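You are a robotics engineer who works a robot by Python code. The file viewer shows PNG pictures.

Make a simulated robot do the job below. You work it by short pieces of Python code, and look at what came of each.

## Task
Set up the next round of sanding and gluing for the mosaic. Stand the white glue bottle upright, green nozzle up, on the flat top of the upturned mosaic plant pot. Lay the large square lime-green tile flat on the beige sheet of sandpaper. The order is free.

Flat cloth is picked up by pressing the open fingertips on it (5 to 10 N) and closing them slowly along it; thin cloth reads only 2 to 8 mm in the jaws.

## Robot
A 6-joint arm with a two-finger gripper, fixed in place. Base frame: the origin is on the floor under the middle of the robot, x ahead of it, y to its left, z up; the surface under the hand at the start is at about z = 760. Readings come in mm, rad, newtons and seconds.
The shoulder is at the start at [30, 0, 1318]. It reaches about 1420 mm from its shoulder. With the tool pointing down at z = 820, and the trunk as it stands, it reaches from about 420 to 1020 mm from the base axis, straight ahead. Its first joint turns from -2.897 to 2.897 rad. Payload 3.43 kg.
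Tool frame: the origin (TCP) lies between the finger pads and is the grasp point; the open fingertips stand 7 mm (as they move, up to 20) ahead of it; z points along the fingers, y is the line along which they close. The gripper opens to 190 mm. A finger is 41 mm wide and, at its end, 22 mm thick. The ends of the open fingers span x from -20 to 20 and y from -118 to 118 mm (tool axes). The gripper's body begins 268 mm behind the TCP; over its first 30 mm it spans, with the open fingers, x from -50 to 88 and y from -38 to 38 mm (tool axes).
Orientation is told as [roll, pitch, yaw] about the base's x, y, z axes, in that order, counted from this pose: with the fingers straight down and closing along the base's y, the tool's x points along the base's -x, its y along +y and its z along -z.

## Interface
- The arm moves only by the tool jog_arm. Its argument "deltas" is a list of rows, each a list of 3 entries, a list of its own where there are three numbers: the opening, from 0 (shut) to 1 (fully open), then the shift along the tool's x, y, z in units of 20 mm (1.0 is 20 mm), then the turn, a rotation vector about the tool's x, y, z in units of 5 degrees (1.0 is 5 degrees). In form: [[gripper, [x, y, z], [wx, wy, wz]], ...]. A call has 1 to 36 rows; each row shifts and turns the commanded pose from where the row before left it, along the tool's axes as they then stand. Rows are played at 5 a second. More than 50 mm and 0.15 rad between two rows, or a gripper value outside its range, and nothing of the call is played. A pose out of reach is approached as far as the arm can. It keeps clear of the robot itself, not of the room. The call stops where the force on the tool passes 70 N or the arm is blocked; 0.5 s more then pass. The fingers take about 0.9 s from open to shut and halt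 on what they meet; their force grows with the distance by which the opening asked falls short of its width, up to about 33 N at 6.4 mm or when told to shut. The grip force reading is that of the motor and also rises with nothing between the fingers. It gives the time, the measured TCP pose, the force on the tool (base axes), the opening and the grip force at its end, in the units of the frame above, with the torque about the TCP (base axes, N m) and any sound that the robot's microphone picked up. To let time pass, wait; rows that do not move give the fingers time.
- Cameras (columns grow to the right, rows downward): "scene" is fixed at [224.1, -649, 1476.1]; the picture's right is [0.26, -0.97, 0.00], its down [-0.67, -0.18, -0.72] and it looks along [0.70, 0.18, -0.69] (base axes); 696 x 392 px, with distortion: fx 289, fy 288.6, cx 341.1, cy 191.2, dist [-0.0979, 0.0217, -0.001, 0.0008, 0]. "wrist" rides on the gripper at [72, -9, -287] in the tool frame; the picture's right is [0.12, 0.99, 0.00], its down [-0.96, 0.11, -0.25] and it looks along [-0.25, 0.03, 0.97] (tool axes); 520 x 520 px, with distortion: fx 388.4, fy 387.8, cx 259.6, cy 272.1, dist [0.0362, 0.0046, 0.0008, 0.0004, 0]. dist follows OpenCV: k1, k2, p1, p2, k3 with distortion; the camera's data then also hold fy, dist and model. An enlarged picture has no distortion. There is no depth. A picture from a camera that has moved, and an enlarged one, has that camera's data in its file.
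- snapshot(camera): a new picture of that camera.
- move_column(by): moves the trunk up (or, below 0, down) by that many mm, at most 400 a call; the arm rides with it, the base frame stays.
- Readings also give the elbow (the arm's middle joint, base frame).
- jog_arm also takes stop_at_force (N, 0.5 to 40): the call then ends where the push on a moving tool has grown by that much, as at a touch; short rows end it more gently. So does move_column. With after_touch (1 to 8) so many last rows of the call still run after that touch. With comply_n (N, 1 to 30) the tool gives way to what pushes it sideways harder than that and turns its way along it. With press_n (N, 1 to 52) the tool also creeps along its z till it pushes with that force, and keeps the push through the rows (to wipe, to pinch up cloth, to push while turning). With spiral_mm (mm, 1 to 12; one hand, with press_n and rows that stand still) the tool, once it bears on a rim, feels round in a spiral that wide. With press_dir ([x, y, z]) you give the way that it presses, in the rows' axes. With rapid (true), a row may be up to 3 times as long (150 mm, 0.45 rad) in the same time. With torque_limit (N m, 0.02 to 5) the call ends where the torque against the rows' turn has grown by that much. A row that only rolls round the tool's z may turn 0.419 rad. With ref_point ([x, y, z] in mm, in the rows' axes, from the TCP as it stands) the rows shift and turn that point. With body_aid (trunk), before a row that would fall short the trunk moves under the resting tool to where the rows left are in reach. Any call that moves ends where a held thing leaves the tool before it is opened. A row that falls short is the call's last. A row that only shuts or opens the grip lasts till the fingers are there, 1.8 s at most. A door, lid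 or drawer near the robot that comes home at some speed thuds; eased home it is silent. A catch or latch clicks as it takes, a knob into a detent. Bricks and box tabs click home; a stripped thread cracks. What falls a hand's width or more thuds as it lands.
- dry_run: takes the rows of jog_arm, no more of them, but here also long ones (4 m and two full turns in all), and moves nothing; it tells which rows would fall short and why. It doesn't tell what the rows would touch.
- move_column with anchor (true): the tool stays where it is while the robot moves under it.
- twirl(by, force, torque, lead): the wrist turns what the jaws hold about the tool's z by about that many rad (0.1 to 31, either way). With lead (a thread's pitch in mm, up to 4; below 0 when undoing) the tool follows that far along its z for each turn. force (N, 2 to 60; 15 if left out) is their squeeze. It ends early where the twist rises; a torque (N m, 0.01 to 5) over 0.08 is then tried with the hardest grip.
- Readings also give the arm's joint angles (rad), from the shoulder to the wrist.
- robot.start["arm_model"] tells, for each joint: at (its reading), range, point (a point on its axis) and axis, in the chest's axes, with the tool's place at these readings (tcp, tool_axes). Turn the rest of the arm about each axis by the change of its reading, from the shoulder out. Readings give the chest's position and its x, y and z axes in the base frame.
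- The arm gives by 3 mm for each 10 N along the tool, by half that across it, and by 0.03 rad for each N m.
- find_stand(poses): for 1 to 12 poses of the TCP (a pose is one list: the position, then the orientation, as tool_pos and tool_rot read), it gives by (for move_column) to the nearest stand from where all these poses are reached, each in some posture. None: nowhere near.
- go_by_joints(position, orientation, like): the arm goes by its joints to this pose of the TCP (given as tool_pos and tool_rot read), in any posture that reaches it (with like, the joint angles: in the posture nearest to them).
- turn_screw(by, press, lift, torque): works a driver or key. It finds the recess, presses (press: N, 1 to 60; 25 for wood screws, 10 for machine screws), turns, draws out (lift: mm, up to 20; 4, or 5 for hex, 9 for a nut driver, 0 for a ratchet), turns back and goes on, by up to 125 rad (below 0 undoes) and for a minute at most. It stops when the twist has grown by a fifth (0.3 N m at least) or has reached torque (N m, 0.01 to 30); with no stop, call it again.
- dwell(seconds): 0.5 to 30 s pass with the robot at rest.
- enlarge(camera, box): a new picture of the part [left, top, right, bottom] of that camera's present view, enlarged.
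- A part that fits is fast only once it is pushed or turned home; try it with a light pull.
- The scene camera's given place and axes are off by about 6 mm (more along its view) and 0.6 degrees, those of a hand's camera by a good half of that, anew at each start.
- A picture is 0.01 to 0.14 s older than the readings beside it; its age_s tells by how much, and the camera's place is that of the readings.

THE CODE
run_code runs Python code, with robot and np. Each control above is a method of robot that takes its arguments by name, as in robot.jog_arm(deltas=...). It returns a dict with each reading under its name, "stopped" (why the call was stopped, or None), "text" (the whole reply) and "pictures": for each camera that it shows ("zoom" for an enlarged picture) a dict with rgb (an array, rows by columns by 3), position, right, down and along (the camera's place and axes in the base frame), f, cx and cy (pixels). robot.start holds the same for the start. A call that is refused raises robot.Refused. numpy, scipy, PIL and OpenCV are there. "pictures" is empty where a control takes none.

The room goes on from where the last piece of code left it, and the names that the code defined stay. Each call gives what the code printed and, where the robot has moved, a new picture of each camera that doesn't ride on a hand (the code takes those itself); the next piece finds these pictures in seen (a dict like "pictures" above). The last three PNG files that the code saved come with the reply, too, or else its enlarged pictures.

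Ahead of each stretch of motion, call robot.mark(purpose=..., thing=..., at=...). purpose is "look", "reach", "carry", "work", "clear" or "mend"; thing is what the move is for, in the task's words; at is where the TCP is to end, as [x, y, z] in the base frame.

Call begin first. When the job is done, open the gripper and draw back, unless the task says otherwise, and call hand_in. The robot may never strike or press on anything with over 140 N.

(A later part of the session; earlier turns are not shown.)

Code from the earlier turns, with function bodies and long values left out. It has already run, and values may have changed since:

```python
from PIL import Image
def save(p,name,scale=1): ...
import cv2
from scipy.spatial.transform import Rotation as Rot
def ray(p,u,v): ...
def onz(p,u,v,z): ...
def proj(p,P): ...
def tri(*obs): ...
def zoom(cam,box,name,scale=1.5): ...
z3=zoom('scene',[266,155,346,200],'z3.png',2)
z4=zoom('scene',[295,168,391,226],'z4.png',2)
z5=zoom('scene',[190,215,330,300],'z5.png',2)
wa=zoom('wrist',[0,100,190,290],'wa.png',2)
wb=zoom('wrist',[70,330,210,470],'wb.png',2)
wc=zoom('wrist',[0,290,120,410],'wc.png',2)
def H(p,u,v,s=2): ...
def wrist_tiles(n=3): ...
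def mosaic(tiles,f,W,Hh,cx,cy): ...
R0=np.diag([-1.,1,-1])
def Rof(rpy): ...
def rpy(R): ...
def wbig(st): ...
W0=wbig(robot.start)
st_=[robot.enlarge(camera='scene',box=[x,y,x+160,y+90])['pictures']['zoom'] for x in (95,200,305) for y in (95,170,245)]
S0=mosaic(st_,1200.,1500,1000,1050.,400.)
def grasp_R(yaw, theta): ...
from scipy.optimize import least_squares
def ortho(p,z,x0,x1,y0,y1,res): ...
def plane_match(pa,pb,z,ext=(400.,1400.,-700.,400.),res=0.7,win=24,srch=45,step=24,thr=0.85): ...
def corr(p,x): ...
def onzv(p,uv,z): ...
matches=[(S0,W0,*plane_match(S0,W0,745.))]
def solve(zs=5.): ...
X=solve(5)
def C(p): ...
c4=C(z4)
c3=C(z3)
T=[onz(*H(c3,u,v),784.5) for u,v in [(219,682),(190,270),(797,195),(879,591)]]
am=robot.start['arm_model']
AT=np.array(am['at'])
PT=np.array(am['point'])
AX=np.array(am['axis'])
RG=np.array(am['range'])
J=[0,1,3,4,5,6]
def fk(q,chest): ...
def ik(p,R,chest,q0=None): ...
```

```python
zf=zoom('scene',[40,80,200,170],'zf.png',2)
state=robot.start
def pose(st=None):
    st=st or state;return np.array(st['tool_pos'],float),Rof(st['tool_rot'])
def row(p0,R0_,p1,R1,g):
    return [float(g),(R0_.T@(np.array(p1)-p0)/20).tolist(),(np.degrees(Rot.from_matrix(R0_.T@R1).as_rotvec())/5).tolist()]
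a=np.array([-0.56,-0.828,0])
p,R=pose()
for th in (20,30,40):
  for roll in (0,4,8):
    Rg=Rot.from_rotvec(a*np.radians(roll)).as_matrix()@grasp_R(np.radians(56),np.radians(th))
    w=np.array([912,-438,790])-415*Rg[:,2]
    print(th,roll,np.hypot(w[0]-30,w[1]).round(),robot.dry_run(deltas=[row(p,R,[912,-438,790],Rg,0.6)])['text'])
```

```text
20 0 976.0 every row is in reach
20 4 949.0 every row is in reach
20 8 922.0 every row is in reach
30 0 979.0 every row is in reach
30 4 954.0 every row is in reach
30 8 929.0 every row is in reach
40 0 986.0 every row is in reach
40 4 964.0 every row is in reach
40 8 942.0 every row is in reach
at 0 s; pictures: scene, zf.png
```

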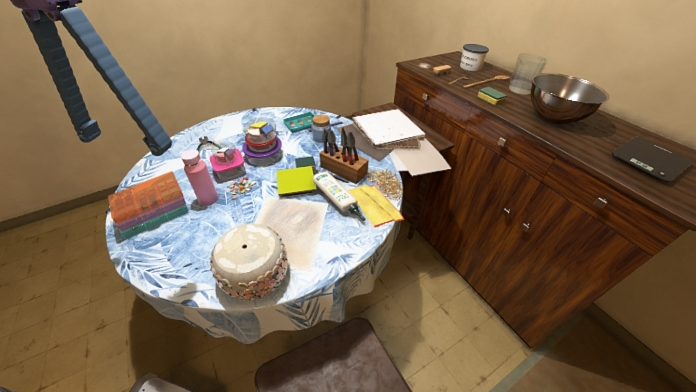

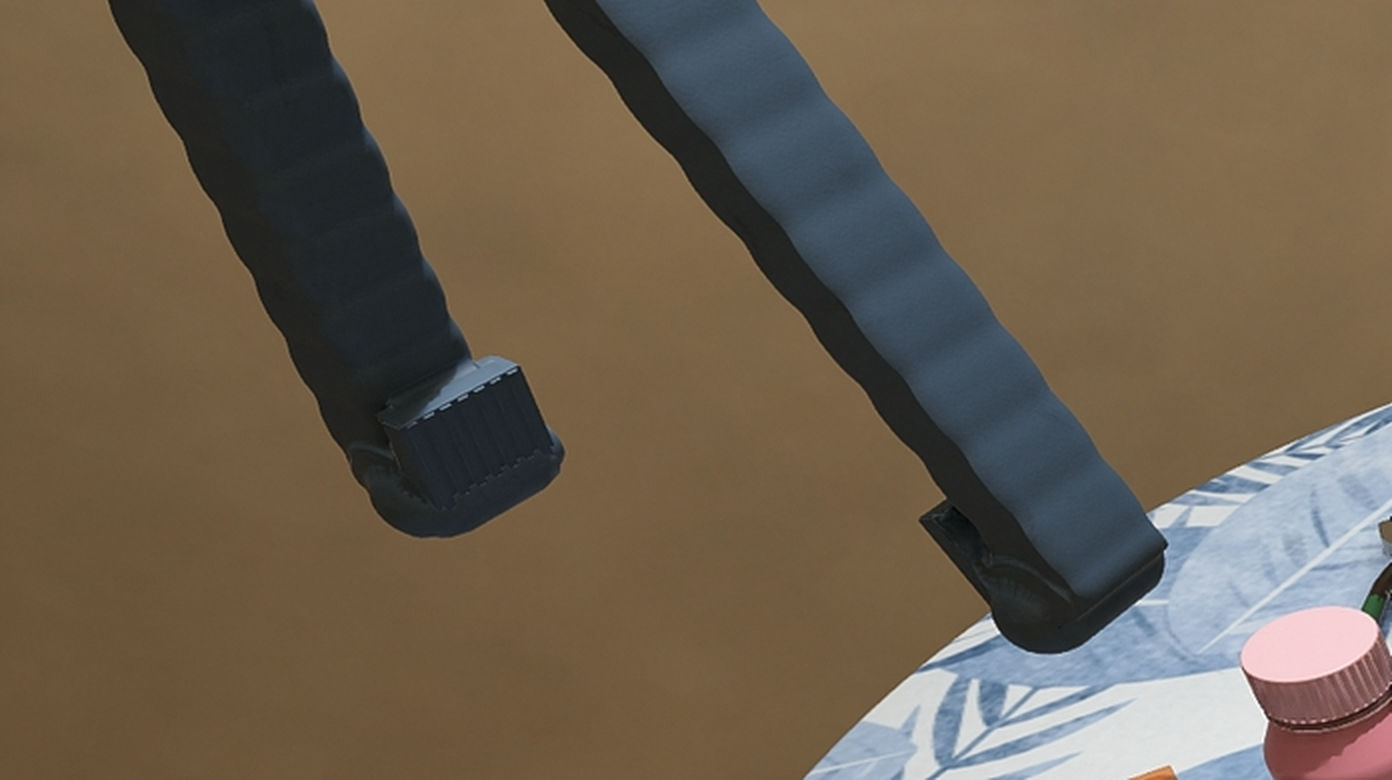

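```python
from scipy.spatial.transform import Slerp
from math import comb
def path_rows(ctrl,R1,g0,g1,vmax=45.,wmax=0.13,rwin=(0,1),gwin=(0,1),start=None,nmin=3,ramp=3):
    p0,Ra=start or pose();P=np.array([p0]+[np.array(c,float) for c in ctrl]);n=len(P)-1
    u=np.linspace(0,1,600);B=sum(comb(n,k)*((u**k*(1-u)**(n-k))[:,None])*P[k] for k in range(n+1))
    d=np.linalg.norm(np.diff(B,axis=0),axis=1);s=np.r_[0,np.cumsum(d)];s/=max(s[-1],1e-9)
    def win(w):
        t=np.clip((s-w[0])/(w[1]-w[0]),0,1);return t if tuple(w)==(0,1) else 0.5*t+0.5*t*t*(3-2*t)
    fr=win(rwin);fg=win(gwin);rv=Rot.from_matrix(Ra.T@R1).as_rotvec()
    c=np.r_[0,np.cumsum(np.maximum(d/vmax,np.diff(fr)*np.linalg.norm(rv)/wmax))]
    N=nmin
    while True:
        v=np.minimum(1,np.minimum(np.arange(1,N+1),np.arange(N,0,-1))/ramp)
        if v.sum()>=c[-1]:break
        N+=1
    cs=np.cumsum(v)/v.sum()*c[-1];rows=[];ps=[];pp,Rp=p0,Ra
    for x in cs:
        p=np.array([np.interp(x,c,B[:,k]) for k in range(3)]);R=Ra@Rot.from_rotvec(rv*np.interp(x,c,fr)).as_matrix()
        rows.append(row(pp,Rp,p,R,g0+(g1-g0)*np.interp(x,c,fg)));ps.append((p,R));pp,Rp=p,R
    return rows,ps
def jog(rows,**k):
    global state
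    state=robot.jog_arm(deltas=rows,**k);print(state['text']);return state
Rg=Rot.from_rotvec(a*np.radians(3)).as_matrix()@grasp_R(np.radians(56),np.radians(35))
G=np.array([912,-438,790.]);pre=G-80*Rg[:,2]+[0,0,30]
rows,ps=path_rows([pre+[-30,30,110],pre],Rg,1,0.6)
print(len(rows),pre,robot.dry_run(deltas=rows)['text'])
if 'every row is in reach' in robot.dry_run(deltas=rows)['text']:
    robot.mark(purpose='reach',thing='white glue bottle',at=G.tolist())
    jog(rows)
    W1=wbig(state);save(W1,'W1.png')
```

```text
15 [ 883.50096203 -474.12064308  885.44542749] every row is in reach
t: 4.8
tool_pos: [884.8, -475.9, 887.0]
tool_rot: [-0.062, -0.611, 1.014]
ft_force: [0.9, -0.1, 0.2]
wrist_torque: [0.0, 0.02, -0.01]
opening: 113.0
grasp_force: 0.0
joint angles: [0.756, 1.367, 0.0, 0.689, 0.658, 1.227, -2.025]
elbow: [443.1, -390.9, 1392.3]
joints allow a turn about the tool's z of: [4.887, -0.873]
trunk travel left (down, up): [-295.0, 145.0]
chest position: [1.4, -1.5, 1316.0]
chest axes: [[1.0, 0.0003, -0.001], [-0.0003, 1.0, 0.0001], [0.001, -0.0001, 1.0]]
at 5 s; pictures: scene, W1.png
```

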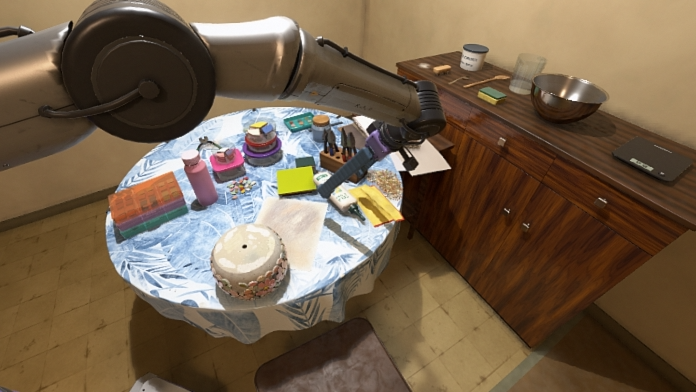

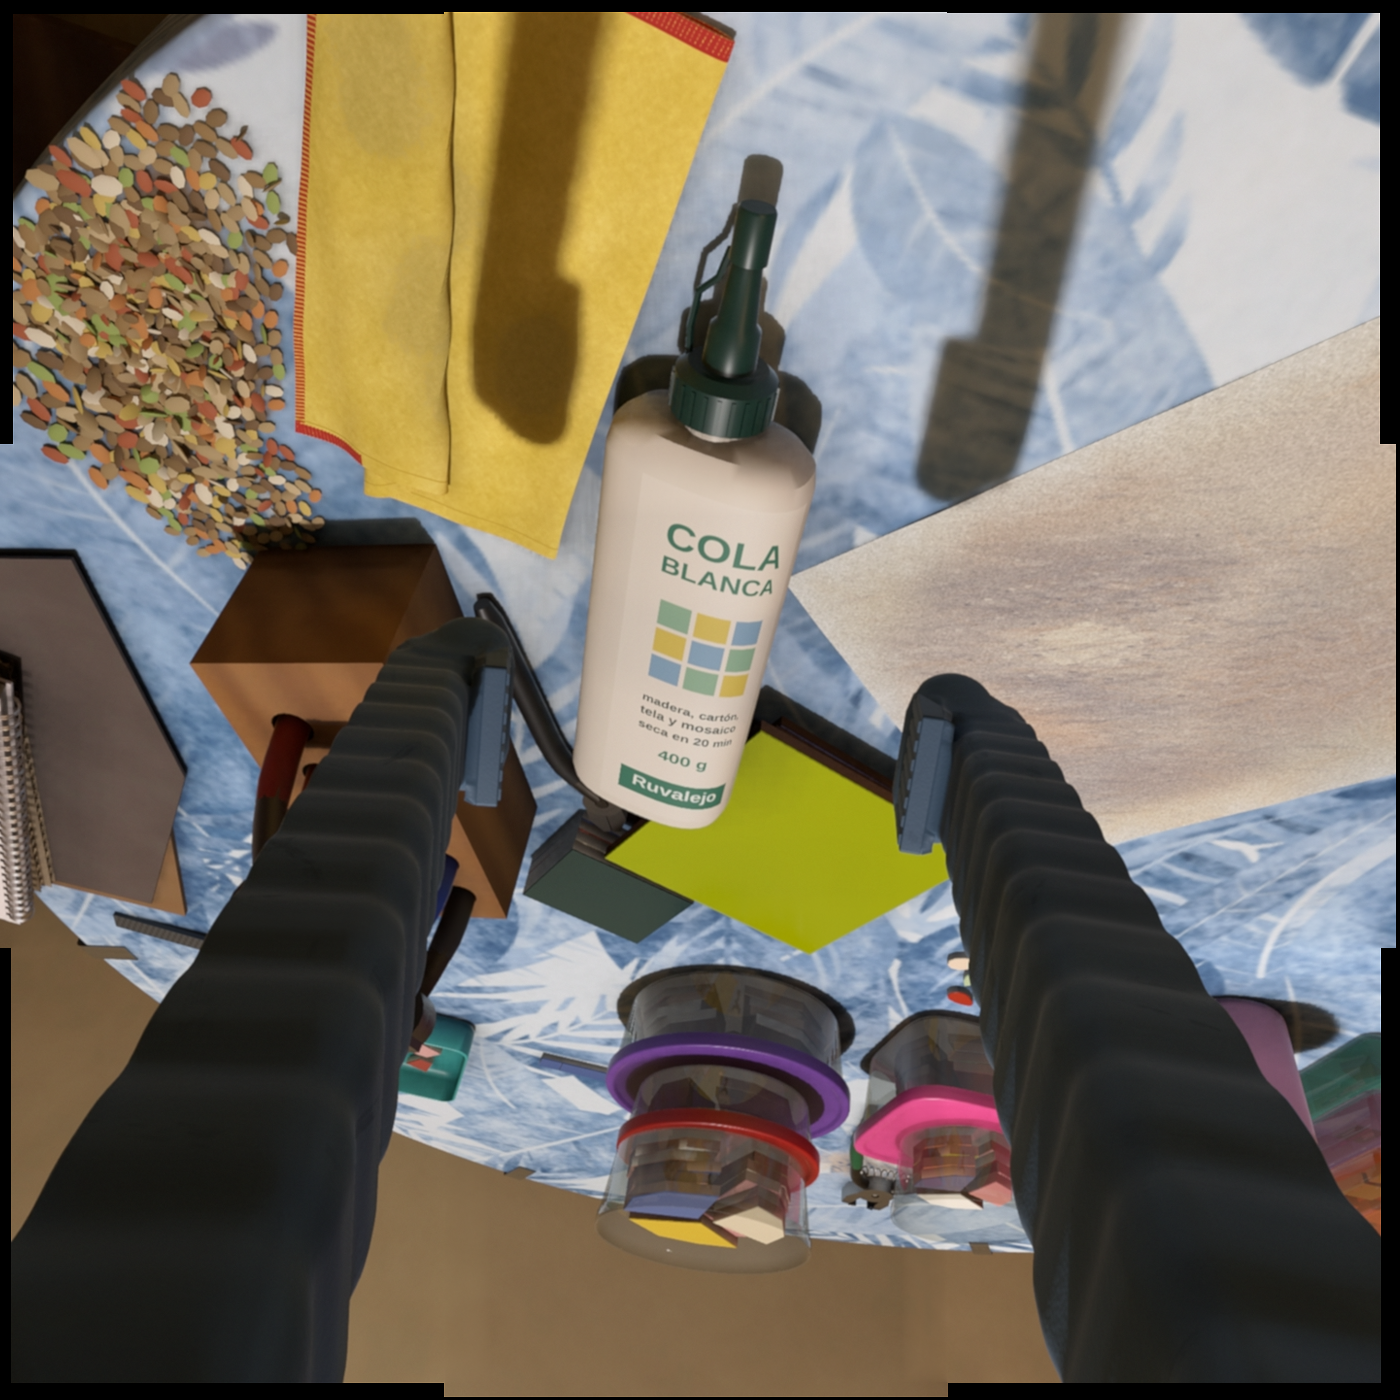

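```python
for A_,B_ in ((S0,W1),(W0,W1)):
    try:
        m=plane_match(C(A_),C(B_),X[12],srch=20,step=16,thr=0.8);print(len(m[0]));matches.append((A_,B_,*m))
    except Exception as e: print(e)
X=solve(5)
c4=C(z4);c3=C(z3);c1=C(W1)
lab={'g1':((657,304),(673,615)),'y1':((615,320),(711,627)),'b1':((574,346),(746,633)),
     'y2':((629,273),(669,643)),'b2':((586,289),(705,655)),'g2':((545,315),(740,660)),
     'b3':((598,244),(664,670)),'g3':((555,260),(700,682)),'y3':((515,285),(734,685))}
for k,(s_,w_) in lab.items(): print(k,tri(H(c4,*s_),(c1,*w_)))
print('tip',tri(H(c4,982,697),(c1,759,206)))
print('tile fr',tri(H(c3,797,195),(c1,605,857)),'fl',tri(H(c3,190,270),(c1,809,954)),'nr',tri(H(c3,879,591),(c1,762,730)))
print('sand',tri(H(c4,502,474),(c1,789,577)))
print('hole',tri(H(C(z5),578,281),H(C(wa),449,498)))
def wz(box,name,s=2):
    p=zoom('wrist',box,name,s);p['tR']=Rof(state['tool_rot']);p['tp']=np.array(state['tool_pos']);return p
wd=wz([190,180,330,320],'wd.png');we=wz([195,60,335,200],'we.png')
```

```text
413
184
[  3.56  -7.06   2.79   0.15  -0.86   0.65   1.13  -5.6    3.3    0.08  -0.08  -0.04 757.52] 
 sd [1.89 2.71 3.2  0.02 0.02 0.04 1.5  1.98 3.19 0.02 0.01 0.04 3.13] cost 66.1 [0.32, 0.3, 0.27]
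g1 (array([ 921.7, -462. ,  806. ]), [0.3, 0.3])
y1 (array([ 910. , -454.2,  809.2]), [0.2, 0.2])
b1 (array([ 900.1, -446.1,  807.6]), [0.2, 0.2])
y2 (array([ 928.2, -452.7,  808.9]), [0.2, 0.2])
b2 (array([ 917.4, -444.3,  811.1]), [0.1, 0.1])
g2 (array([ 907.1, -436.4,  809.6]), [0.2, 0.2])
b3 (array([ 936.2, -442. ,  809.6]), [0.0, 0.0])
g3 (array([ 924.8, -433.8,  812.2]), [0.2, 0.2])
y3 (array([ 914.7, -426.2,  810.5]), [0.1, 0.1])
tip (array([ 839.9, -565.9,  776.4]), [0.0, 0.0])
tile fr (array([1051. , -310.9,  783.1]), [0.1, 0.1]) fl (array([ 989.8, -189.7,  782.8]), [0.0, 0.0]) nr (array([ 931.9, -371.4,  782.2]), [0.2, 0.2])
sand (array([ 895.2, -427.5,  760.2]), [0.6, 0.6])
hole (array([ 581.1, -302.8,  876.9]), [0.0, 0.0])
at 5 s; pictures: wd.png, we.png
```

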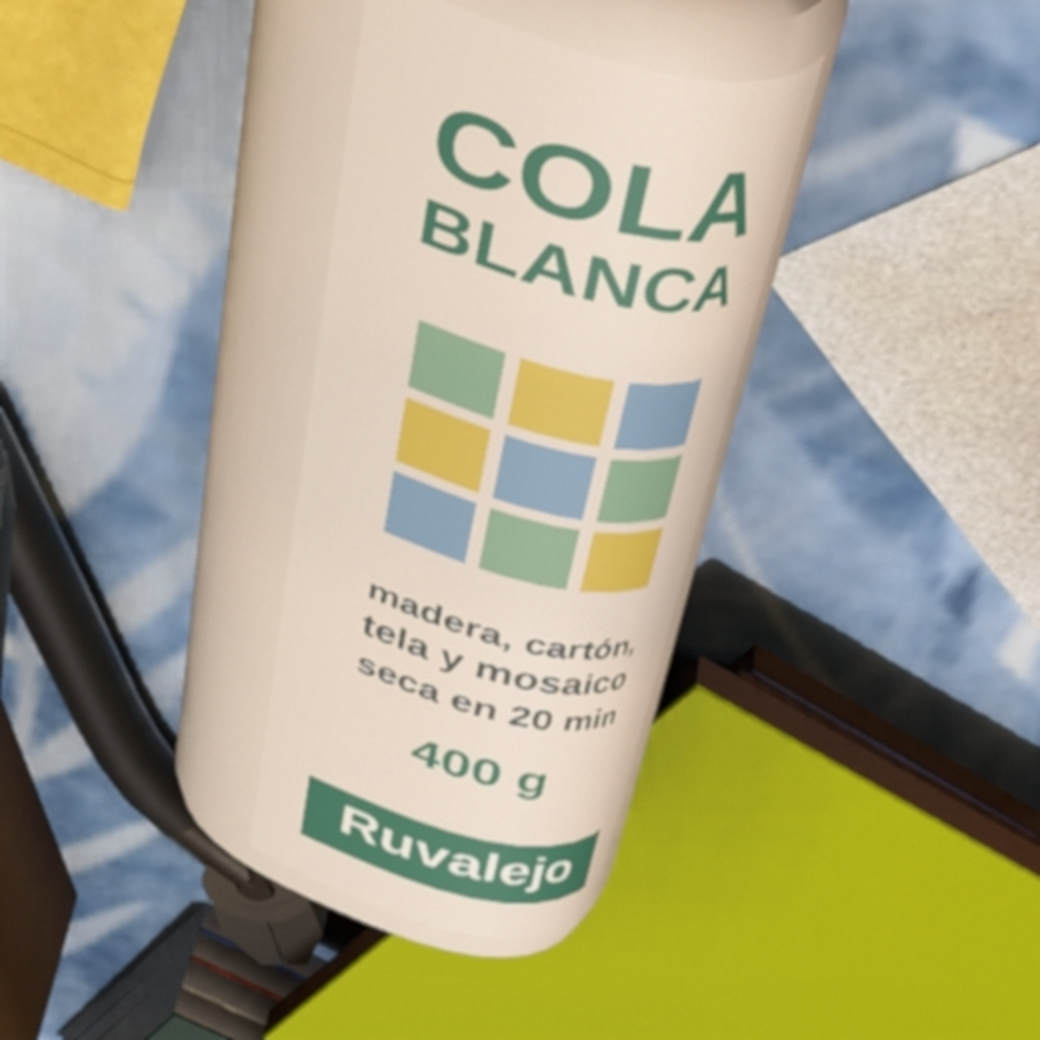

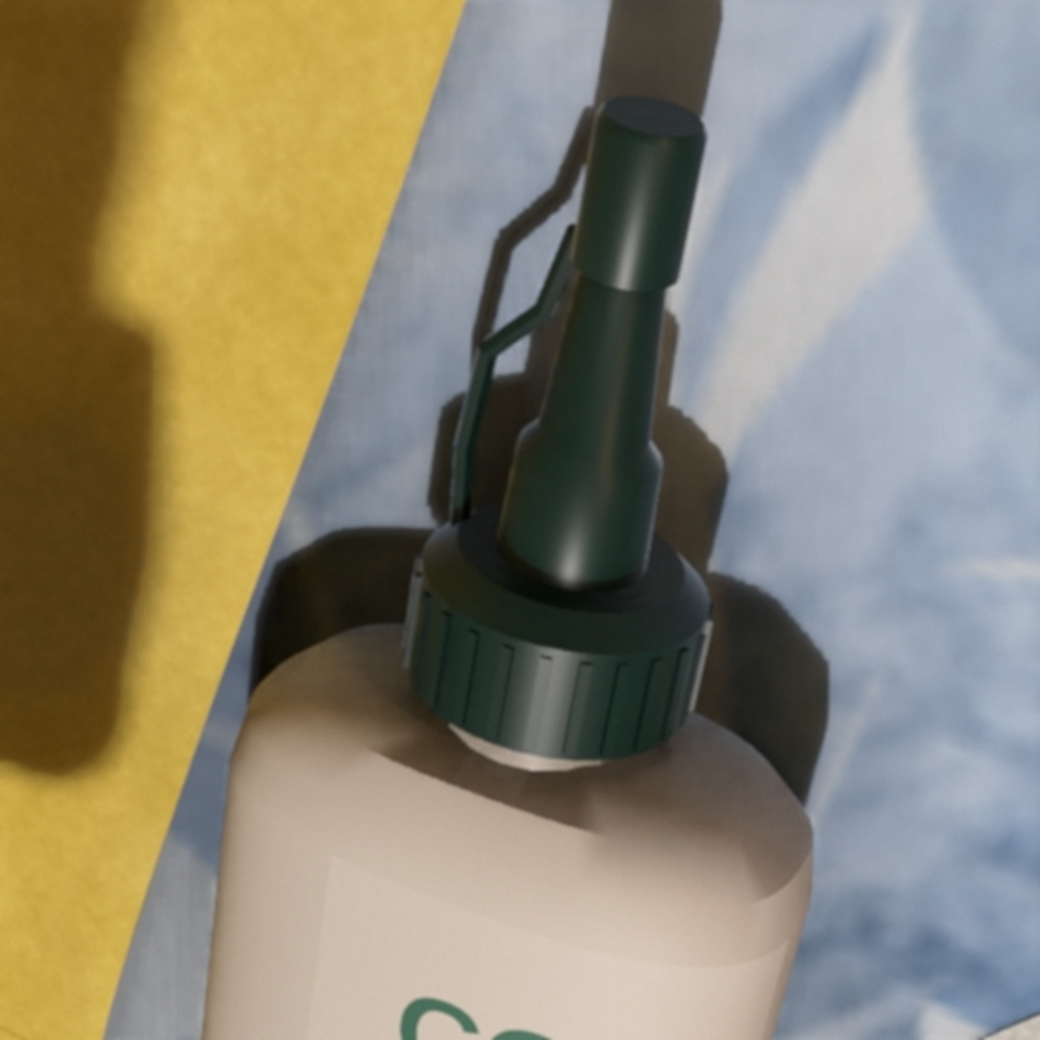

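```python
wl=wz([140,220,230,310],'wl.png');wr=wz([305,240,395,330],'wr.png')
zf1=zoom('scene',[300,160,380,205],'zf1.png',2)
for p_ in (W0,W1):
    print(p_['tR'].T@(p_['position']-p_['tp']),(p_['tR'].T@np.array([p_['right'],p_['down'],p_['along']]).T).T.round(4).tolist())
```

```text
[  70.39682985  -10.22989486 -286.52974645] [[0.1208, 0.9927, -0.0017], [-0.9614, 0.1166, -0.2496], [-0.2475, 0.0317, 0.9685]]
[  73.55804207   -9.98375118 -287.81935161] [[0.1185, 0.993, 0.0019], [-0.9618, 0.1153, -0.2481], [-0.2466, 0.0276, 0.9688]]
at 5 s; pictures: wl.png, wr.png, zf1.png
```

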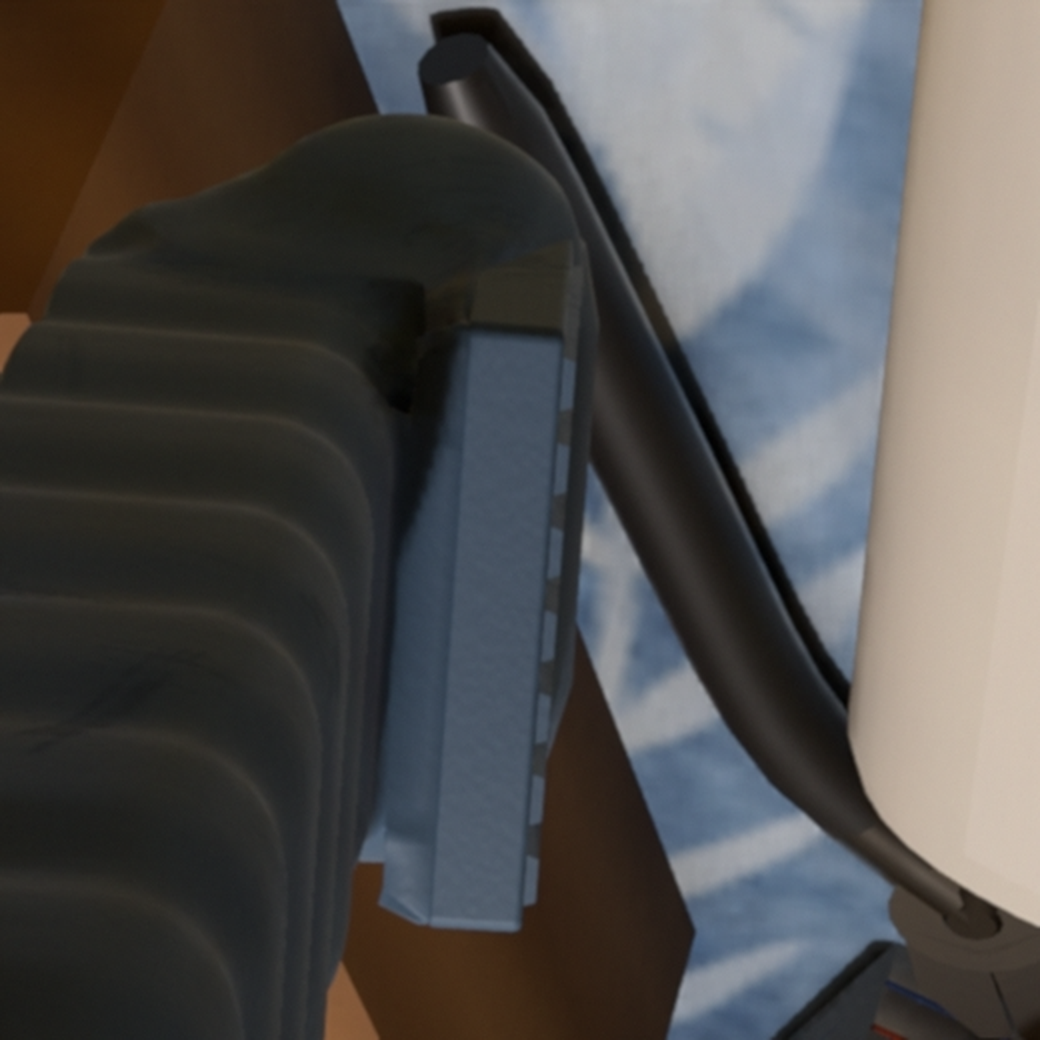

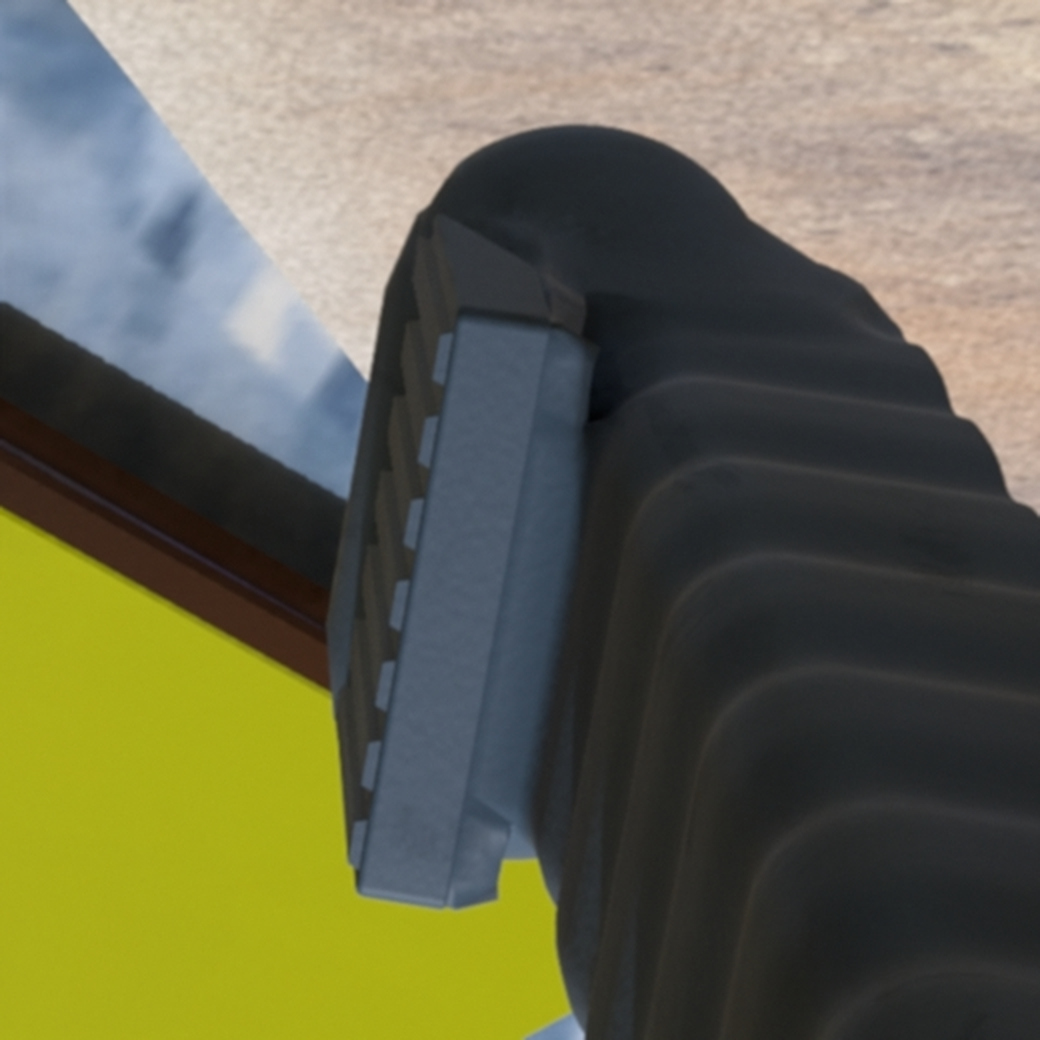

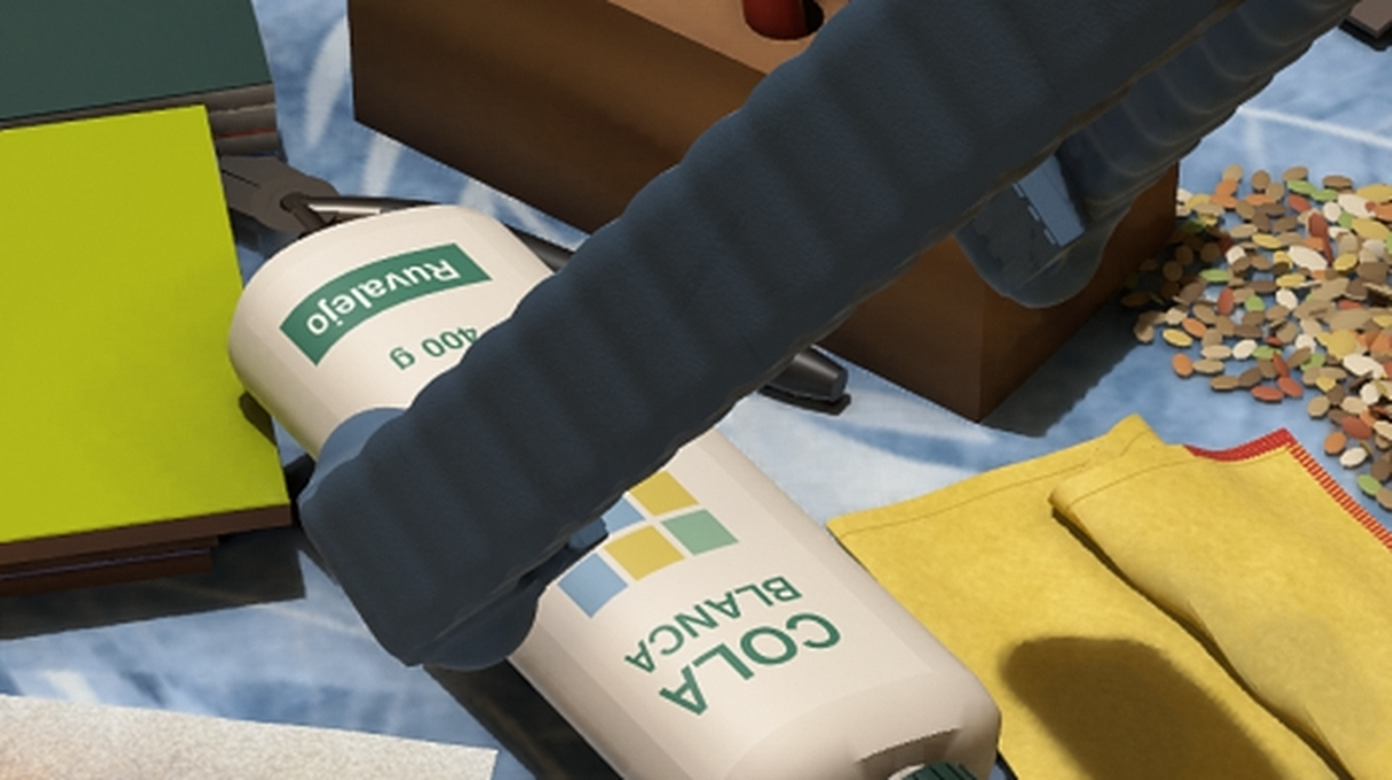

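```python
from matplotlib.path import Path as MPath
WS={'W0':W0,'W1':W1}
for k,v in WS.items(): v['id']=k
for w in (wa,wb,wc): w['id']='W0'
for w in (wd,we,wl,wr): w['id']='W1'
Mn=np.mean([p_['tR'].T@np.array([p_['right'],p_['down'],p_['along']]).T for p_ in (W0,W1)],0);Cn=np.array([72,-9.3,-287.])
def corr(p,x):
    q=dict(p);M=np.array([p['right'],p['down'],p['along']]).T
    if 'tR' in p:
        d=p['tR']@x[6:9];rv=p['tR']@np.radians(x[9:12])
        if p.get('id') in WS:
            i=13+6*list(WS).index(p['id'])
            if i<len(x): d=d+x[i:i+3];rv=rv+np.radians(x[i+3:i+6])
    else: d=x[0:3];rv=np.radians(x[3:6])
    M=Rot.from_rotvec(rv).as_matrix()@M;q['position']=np.array(p['position'])+d;q['right'],q['down'],q['along']=M.T;return q
def intool(p,x):
    q=dict(p);M=Rot.from_rotvec(np.radians(x[9:12])).as_matrix()@Mn;q['position']=Cn+x[6:9];q['right'],q['down'],q['along']=M.T;return q
def pads(x,z=-12): return np.array([onz(*H(intool(p,x),u,v),z) for p,u,v in ((wl,560,337),(wl,521,931),(wr,459,313),(wr,357,893))])
print(pads(np.zeros(13)).round(1));print(pads(X).round(1))
sandpoly=MPath([(885,-185),(912,-440),(605,-475),(580,-215)])
def nosand(m):
    a_,b_,ua,ub=m;k=~sandpoly.contains_points(onzv(C(a_),ua,758)[:,:2]);return (a_,b_,ua[k],ub[k])
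matches=[nosand(m) for m in matches];print([len(m[2]) for m in matches])
def solve(zs=4.):
    n=len(WS)
    def f(x):
        r=[x[0:3]/5,x[3:6]/0.5,x[6:9]/2.5,x[9:12]/0.3,[(x[12]-760)/zs],x[13:]/np.tile([.7,.7,.7,.1,.1,.1],n),pads(x).mean(0)[:2]/[1.5,0.6]]
        for a,b,ua,ub in matches:
            r.append(((onzv(corr(a,x),ua,x[12])-onzv(corr(b,x),ub,x[12]))[:,:2]/0.5*min(1,np.sqrt(60/len(ua)))).ravel())
        return np.concatenate(r)
    s=least_squares(f,np.r_[np.zeros(12),758.,np.zeros(6*n)],loss='soft_l1',f_scale=2)
    sd=np.sqrt(np.diag(np.linalg.inv(s.jac.T@s.jac)))
    print(s.x.round(2),'\n sd',sd.round(2),'cost',round(s.cost,1),[round(float(np.std((onzv(corr(a,s.x),ua,s.x[12])-onzv(corr(b,s.x),ub,s.x[12]))[:,:2])),2) for a,b,ua,ub in matches]);return s.x
X=solve();print(pads(X).round(1))
c4=C(z4);c3=C(z3);c1=C(W1);cd=C(wd);ce=C(we)
labw={'g1':(457,369),'y1':(561,403),'b1':(658,417),'y2':(442,444),'b2':(545,478),'g2':(639,491),'b3':(430,518),'g3':(529,550),'y3':(622,562)}
LP={k:tri(H(c4,*lab[k][0]),H(cd,*labw[k])) for k in lab}
for k in LP: print(k,LP[k])
band=[tri(H(c4,*s_),H(cd,*w_)) for s_,w_ in (((497,110),(310,776)),((469,81),(301,831)),((361,177),(599,830)),((334,147),(586,882)))]
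print(band)
tip=tri(H(c4,982,697),H(ce,652,117));print(tip)
```

```text
Traceback (most recent call last):
  File "code12", line 2, in <module>
    from matplotlib.path import Path as MPath
ModuleNotFoundError: No module named 'matplotlib'
at 5 s; pictures: none, as the robot has not moved
```

```python
WS={'W0':W0,'W1':W1}
for k,v in WS.items(): v['id']=k
for w in (wa,wb,wc): w['id']='W0'
for w in (wd,we,wl,wr): w['id']='W1'
Mn=np.mean([p_['tR'].T@np.array([p_['right'],p_['down'],p_['along']]).T for p_ in (W0,W1)],0);Cn=np.array([72,-9.3,-287.])
def corr(p,x):
    q=dict(p);M=np.array([p['right'],p['down'],p['along']]).T
    if 'tR' in p:
        d=p['tR']@x[6:9];rv=p['tR']@np.radians(x[9:12])
        if p.get('id') in WS:
            i=13+6*list(WS).index(p['id'])
            if i<len(x): d=d+x[i:i+3];rv=rv+np.radians(x[i+3:i+6])
    else: d=x[0:3];rv=np.radians(x[3:6])
    M=Rot.from_rotvec(rv).as_matrix()@M;q['position']=np.array(p['position'])+d;q['right'],q['down'],q['along']=M.T;return q
def intool(p,x):
    q=dict(p);M=Rot.from_rotvec(np.radians(x[9:12])).as_matrix()@Mn;q['position']=Cn+x[6:9];q['right'],q['down'],q['along']=M.T;return q
def pads(x,z=-12): return np.array([onz(*H(intool(p,x),u,v),z) for p,u,v in ((wl,560,337),(wl,521,931),(wr,459,313),(wr,357,893))])
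print(pads(np.zeros(13)).round(1));print(pads(X).round(1))
sandpoly=np.array([(885,-185),(912,-440),(605,-475),(580,-215)],np.float32)
def nosand(m):
    a_,b_,ua,ub=m;k=np.array([cv2.pointPolygonTest(sandpoly,(float(q[0]),float(q[1])),False)<0 for q in onzv(C(a_),ua,758)]);return (a_,b_,ua[k],ub[k])
matches=[nosand(m) for m in matches];print([len(m[2]) for m in matches])
def solve(zs=4.):
    n=len(WS)
    def f(x):
        r=[x[0:3]/5,x[3:6]/0.5,x[6:9]/2.5,x[9:12]/0.3,[(x[12]-760)/zs],x[13:]/np.tile([.7,.7,.7,.1,.1,.1],n),pads(x).mean(0)[:2]/[1.5,0.6]]
        for a,b,ua,ub in matches:
            r.append(((onzv(corr(a,x),ua,x[12])-onzv(corr(b,x),ub,x[12]))[:,:2]/0.5*min(1,np.sqrt(60/len(ua)))).ravel())
        return np.concatenate(r)
    s=least_squares(f,np.r_[np.zeros(12),758.,np.zeros(6*n)],loss='soft_l1',f_scale=2)
    sd=np.sqrt(np.diag(np.linalg.inv(s.jac.T@s.jac)))
    print(s.x.round(2),'\n sd',sd.round(2),'cost',round(s.cost,1),[round(float(np.std((onzv(corr(a,s.x),ua,s.x[12])-onzv(corr(b,s.x),ub,s.x[12]))[:,:2])),2) for a,b,ua,ub in matches]);return s.x
X=solve();print(pads(X).round(1))
c4=C(z4);c3=C(z3);c1=C(W1);cd=C(wd);ce=C(we)
labw={'g1':(457,369),'y1':(561,403),'b1':(658,417),'y2':(442,444),'b2':(545,478),'g2':(639,491),'b3':(430,518),'g3':(529,550),'y3':(622,562)}
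LP={k:tri(H(c4,*lab[k][0]),H(cd,*labw[k])) for k in lab}
for k in LP: print(k,LP[k])
band=[tri(H(c4,*s_),H(cd,*w_)) for s_,w_ in (((497,110),(310,776)),((469,81),(301,831)),((361,177),(599,830)),((334,147),(586,882)))]
print(band)
tip=tri(H(c4,982,697),H(ce,652,117));print(tip)
```

```text
[[ 12.7 -53.7 -12. ]
 [-26.5 -53.3 -12. ]
 [ 13.   59.9 -12. ]
 [-26.2  60.1 -12. ]]
[[ 14.1 -59.1 -12. ]
 [-24.7 -58.7 -12. ]
 [ 14.5  53.2 -12. ]
 [-24.2  53.4 -12. ]]
[330, 253, 148]
[ -0.88  -5.33   5.23   0.11  -0.73   0.49   2.89  -1.72   1.69   0.19   0.07   0.16 757.12   0.31  -0.09   0.05  -0.04   0.05  -0.06  -0.29   0.18  -0.06
   0.09  -0.03   0.09] 
 sd [2.58 2.14 2.17 0.03 0.03 0.13 1.62 0.81 2.04 0.09 0.08 0.13 2.   0.69 0.67 0.61 0.09 0.08 0.08 0.69 0.68 0.6  0.08 0.08 0.08] cost 42.3 [0.23, 0.25, 0.19]
[[ 16.4 -56.2 -12. ]
 [-22.6 -55.9 -12. ]
 [ 16.5  56.6 -12. ]
 [-22.4  56.6 -12. ]]
g1 (array([ 916. , -462.6,  807.3]), [0.1, 0.1])
y1 (array([ 904.6, -454.7,  810.2]), [0.0, 0.0])
b1 (array([ 894.9, -446.6,  808.4]), [0.3, 0.3])
y2 (array([ 923.4, -453.2,  809.2]), [0.1, 0.1])
b2 (array([ 912. , -445. ,  811.9]), [0.0, 0.0])
g2 (array([ 902.4, -436.8,  809.8]), [0.3, 0.3])
b3 (array([ 931.1, -442.6,  810.1]), [0.0, 0.0])
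g3 (array([ 920. , -434.3,  812.4]), [0.1, 0.1])
y3 (array([ 910. , -426.5,  810.9]), [0.3, 0.3])
[(array([ 975.4, -401.6,  810.3]), [0.2, 0.2]), (array([ 983.5, -391.3,  811.2]), [0.2, 0.2]), (array([ 940.3, -374.8,  809.9]), [0.3, 0.3]), (array([ 947.8, -364.9,  811.2]), [0.2, 0.2])]
(array([ 835.4, -566. ,  776.1]), [0.2, 0.2])
at 5 s; pictures: none, as the robot has not moved
```

```python
def pads(x,z=-20): return np.array([onz(*H(intool(p,x),u,v),z) for p,u,v in ((wl,560,337),(wl,521,931),(wr,459,313),(wr,357,893))])
X=solve();print(pads(X).round(1))
c4=C(z4);c3=C(z3);c1=C(W1);cd=C(wd);ce=C(we);cc=C(wc)
LP={k:tri(H(c4,*lab[k][0]),H(cd,*labw[k]))[0] for k in lab}
band=[tri(H(c4,*s_),H(cd,*w_))[0] for s_,w_ in (((497,110),(310,776)),((469,81),(301,831)),((361,177),(599,830)),((334,147),(586,882)))]
tip=tri(H(c4,982,697),H(ce,652,117))[0]
lc=[tri(H(c4,837,411),H(ce,332,857)),tri(H(c4,671,511),H(ce,789,940))];print('label corners',lc)
sh=[tri(H(c4,860,456),H(ce,370,748)),tri(H(c4,783,481),H(ce,595,832))];print('shoulder edge',sh)
sil=[H(cd,256,10),H(cd,219,350),H(cd,186,670),H(cd,838,50),H(cd,778,260),H(cd,655,715),H(ce,228,790),H(ce,204,1030),H(ce,806,900),H(ce,773,1030),
     H(c4,545,103),H(c4,757,301),H(c4,860,400),H(c4,345,237),H(c4,480,377),H(c4,640,545),H(cc,100,437),H(cc,205,522),H(cc,5,780),H(cc,50,816)]
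silr=[ray(*s) for s in sil]
axr=[ray(*H(ce,567,590)),ray(*H(ce,552,680)),ray(*H(c4,848,562))]
surf=np.array(list(LP.values())+band)
def frame(v):
    Rb=Rot.from_euler('ZYX',[v[3],v[4],v[5]]).as_matrix();return np.array(v[:3]),Rb  # origin tip, x toward base
def sdist(yz,v):
    r=np.hypot(yz[...,0],yz[...,1]);k=((np.abs(yz[...,0])/v[6])**v[8]+(np.abs(yz[...,1])/v[7])**v[8])**(1/v[8]);return r-r/k
def fb(v):
    o,Rb=frame(v);r=list((o-tip)*2)+list(sdist(((surf-o)@Rb)[:,1:],v))
    q=v[8]/(v[8]-1)
    for ro,rd in silr:
        n=np.cross(Rb[:,0],rd);n/=np.linalg.norm(n);nl=Rb.T@n
        r.append(abs((ro-o)@n)-((abs(nl[1])*v[6])**q+(abs(nl[2])*v[7])**q)**(1/q))
    for ro,rd in axr:
        n=np.cross(Rb[:,0],rd);n/=np.linalg.norm(n);r.append((ro-o)@n*0.7)
    return np.array(r)
for r0 in (-0.5,0,0.5):
    s=least_squares(fb,[*tip,np.radians(53),-0.1,r0,35,22,2.6],bounds=([-1e4]*6+[10,10,1.8],[1e4]*6+[60,60,8]));v=s.x
    print(v[:3].round(1),np.degrees(v[3:6]).round(1),v[6:].round(2),s.cost.round(2))
print(s.fun.round(1))
bo,Rb=frame(v);print(((np.array([*surf,lc[0][0],lc[1][0],sh[0][0],sh[1][0]])-bo)@Rb).round(1))
def ring(s_,v=v):
    t=np.linspace(0,2*np.pi,80);e=2/v[8]
    return np.c_[np.full(80,s_),v[6]*np.sign(np.cos(t))*abs(np.cos(t))**e,v[7]*np.sign(np.sin(t))*abs(np.sin(t))**e]
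def overlay(p,lines,name,s=2):
    im=cv2.resize(np.asarray(p['rgb']).astype(np.uint8),None,fx=s,fy=s,interpolation=cv2.INTER_CUBIC)
    for i,L in enumerate(lines):
        cv2.polylines(im,[((proj(p,L)+0.5)*s-0.5).round().astype(np.int32)],False,[(255,0,0),(0,0,255),(255,0,255),(0,200,200)][i%4],1,cv2.LINE_AA)
    Image.fromarray(im).save(name)
L=[ring(s_)@Rb.T+bo for s_ in (80,150,225,235)]
overlay(c4,L,'o1.png');overlay(cd,L,'o2.png');overlay(ce,L,'o3.png')
```

```text
[ -0.06  -4.13   5.29   0.11  -0.72   0.45   1.93  -1.39   1.63   0.2    0.06   0.19 758.02   0.23  -0.11   0.09  -0.04   0.06  -0.07  -0.23   0.19  -0.12
   0.07  -0.04   0.08] 
 sd [2.41 1.98 2.15 0.03 0.03 0.12 1.4  0.79 2.02 0.09 0.08 0.13 1.82 0.68 0.67 0.61 0.09 0.08 0.08 0.68 0.68 0.6  0.08 0.08 0.08] cost 40.2 [0.23, 0.25, 0.18]
[[ 17.2 -54.6 -20. ]
 [-20.7 -54.4 -20. ]
 [ 17.2  54.9 -20. ]
 [-20.6  54.9 -20. ]]
label corners [(array([ 900.6, -513.4,  798. ]), [0.0, 0.0]), (array([ 856.4, -481.9,  798. ]), [0.4, 0.4])]
shoulder edge [(array([ 891.4, -521.7,  793.1]), [0.1, 0.1]), (array([ 868.7, -507.1,  803. ]), [0.2, 0.2])]
[ 835.6 -565.3  777. ] [53.1 -4.  16.1] [35.83 22.32  2.7 ] 2.62
[ 835.6 -565.3  777. ] [53.1 -4.  16.1] [35.83 22.32  2.7 ] 2.62
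[ 835.6 -565.3  777. ] [53.1 -4.  16.1] [35.83 22.32  2.7 ] 2.62
[-0.1  0.1  0.  -0.6 -0.3 -0.6  0.5  0.7 -0.1  0.5  0.1  0.1 -0.3 -0.2 -0.   0.2 -0.3  0.1  0.2  0.3 -0.1  0.1 -0.1 -0.2 -0.4 -0.1  0.2  0.7  0.4 -0.1  0.2
  0.9 -0.7 -0.1 -0.3 -0.5  0.2  0.4 -0.4]
[[132.6   3.6  21.7]
 [132.5  17.8  20.8]
 [133.   29.3  15.4]
 [144.8   3.7  22.8]
 [144.7  18.   21.6]
 [145.4  29.4  15.9]
 [157.8   3.9  22.8]
 [158.   17.8  21.1]
 [158.2  29.5  16.1]
 [217.1  -7.6  21.9]
 [230.2  -7.8  22. ]
 [217.4  34.5   9.3]
 [229.9  34.6   9.7]
 [ 81.8 -15.8  20.5]
 [ 80.5  36.3   5.5]
 [ 69.3 -14.7  15.9]
 [ 68.1  14.   18.1]]
at 5 s; pictures: o1.png, o2.png, o3.png
```

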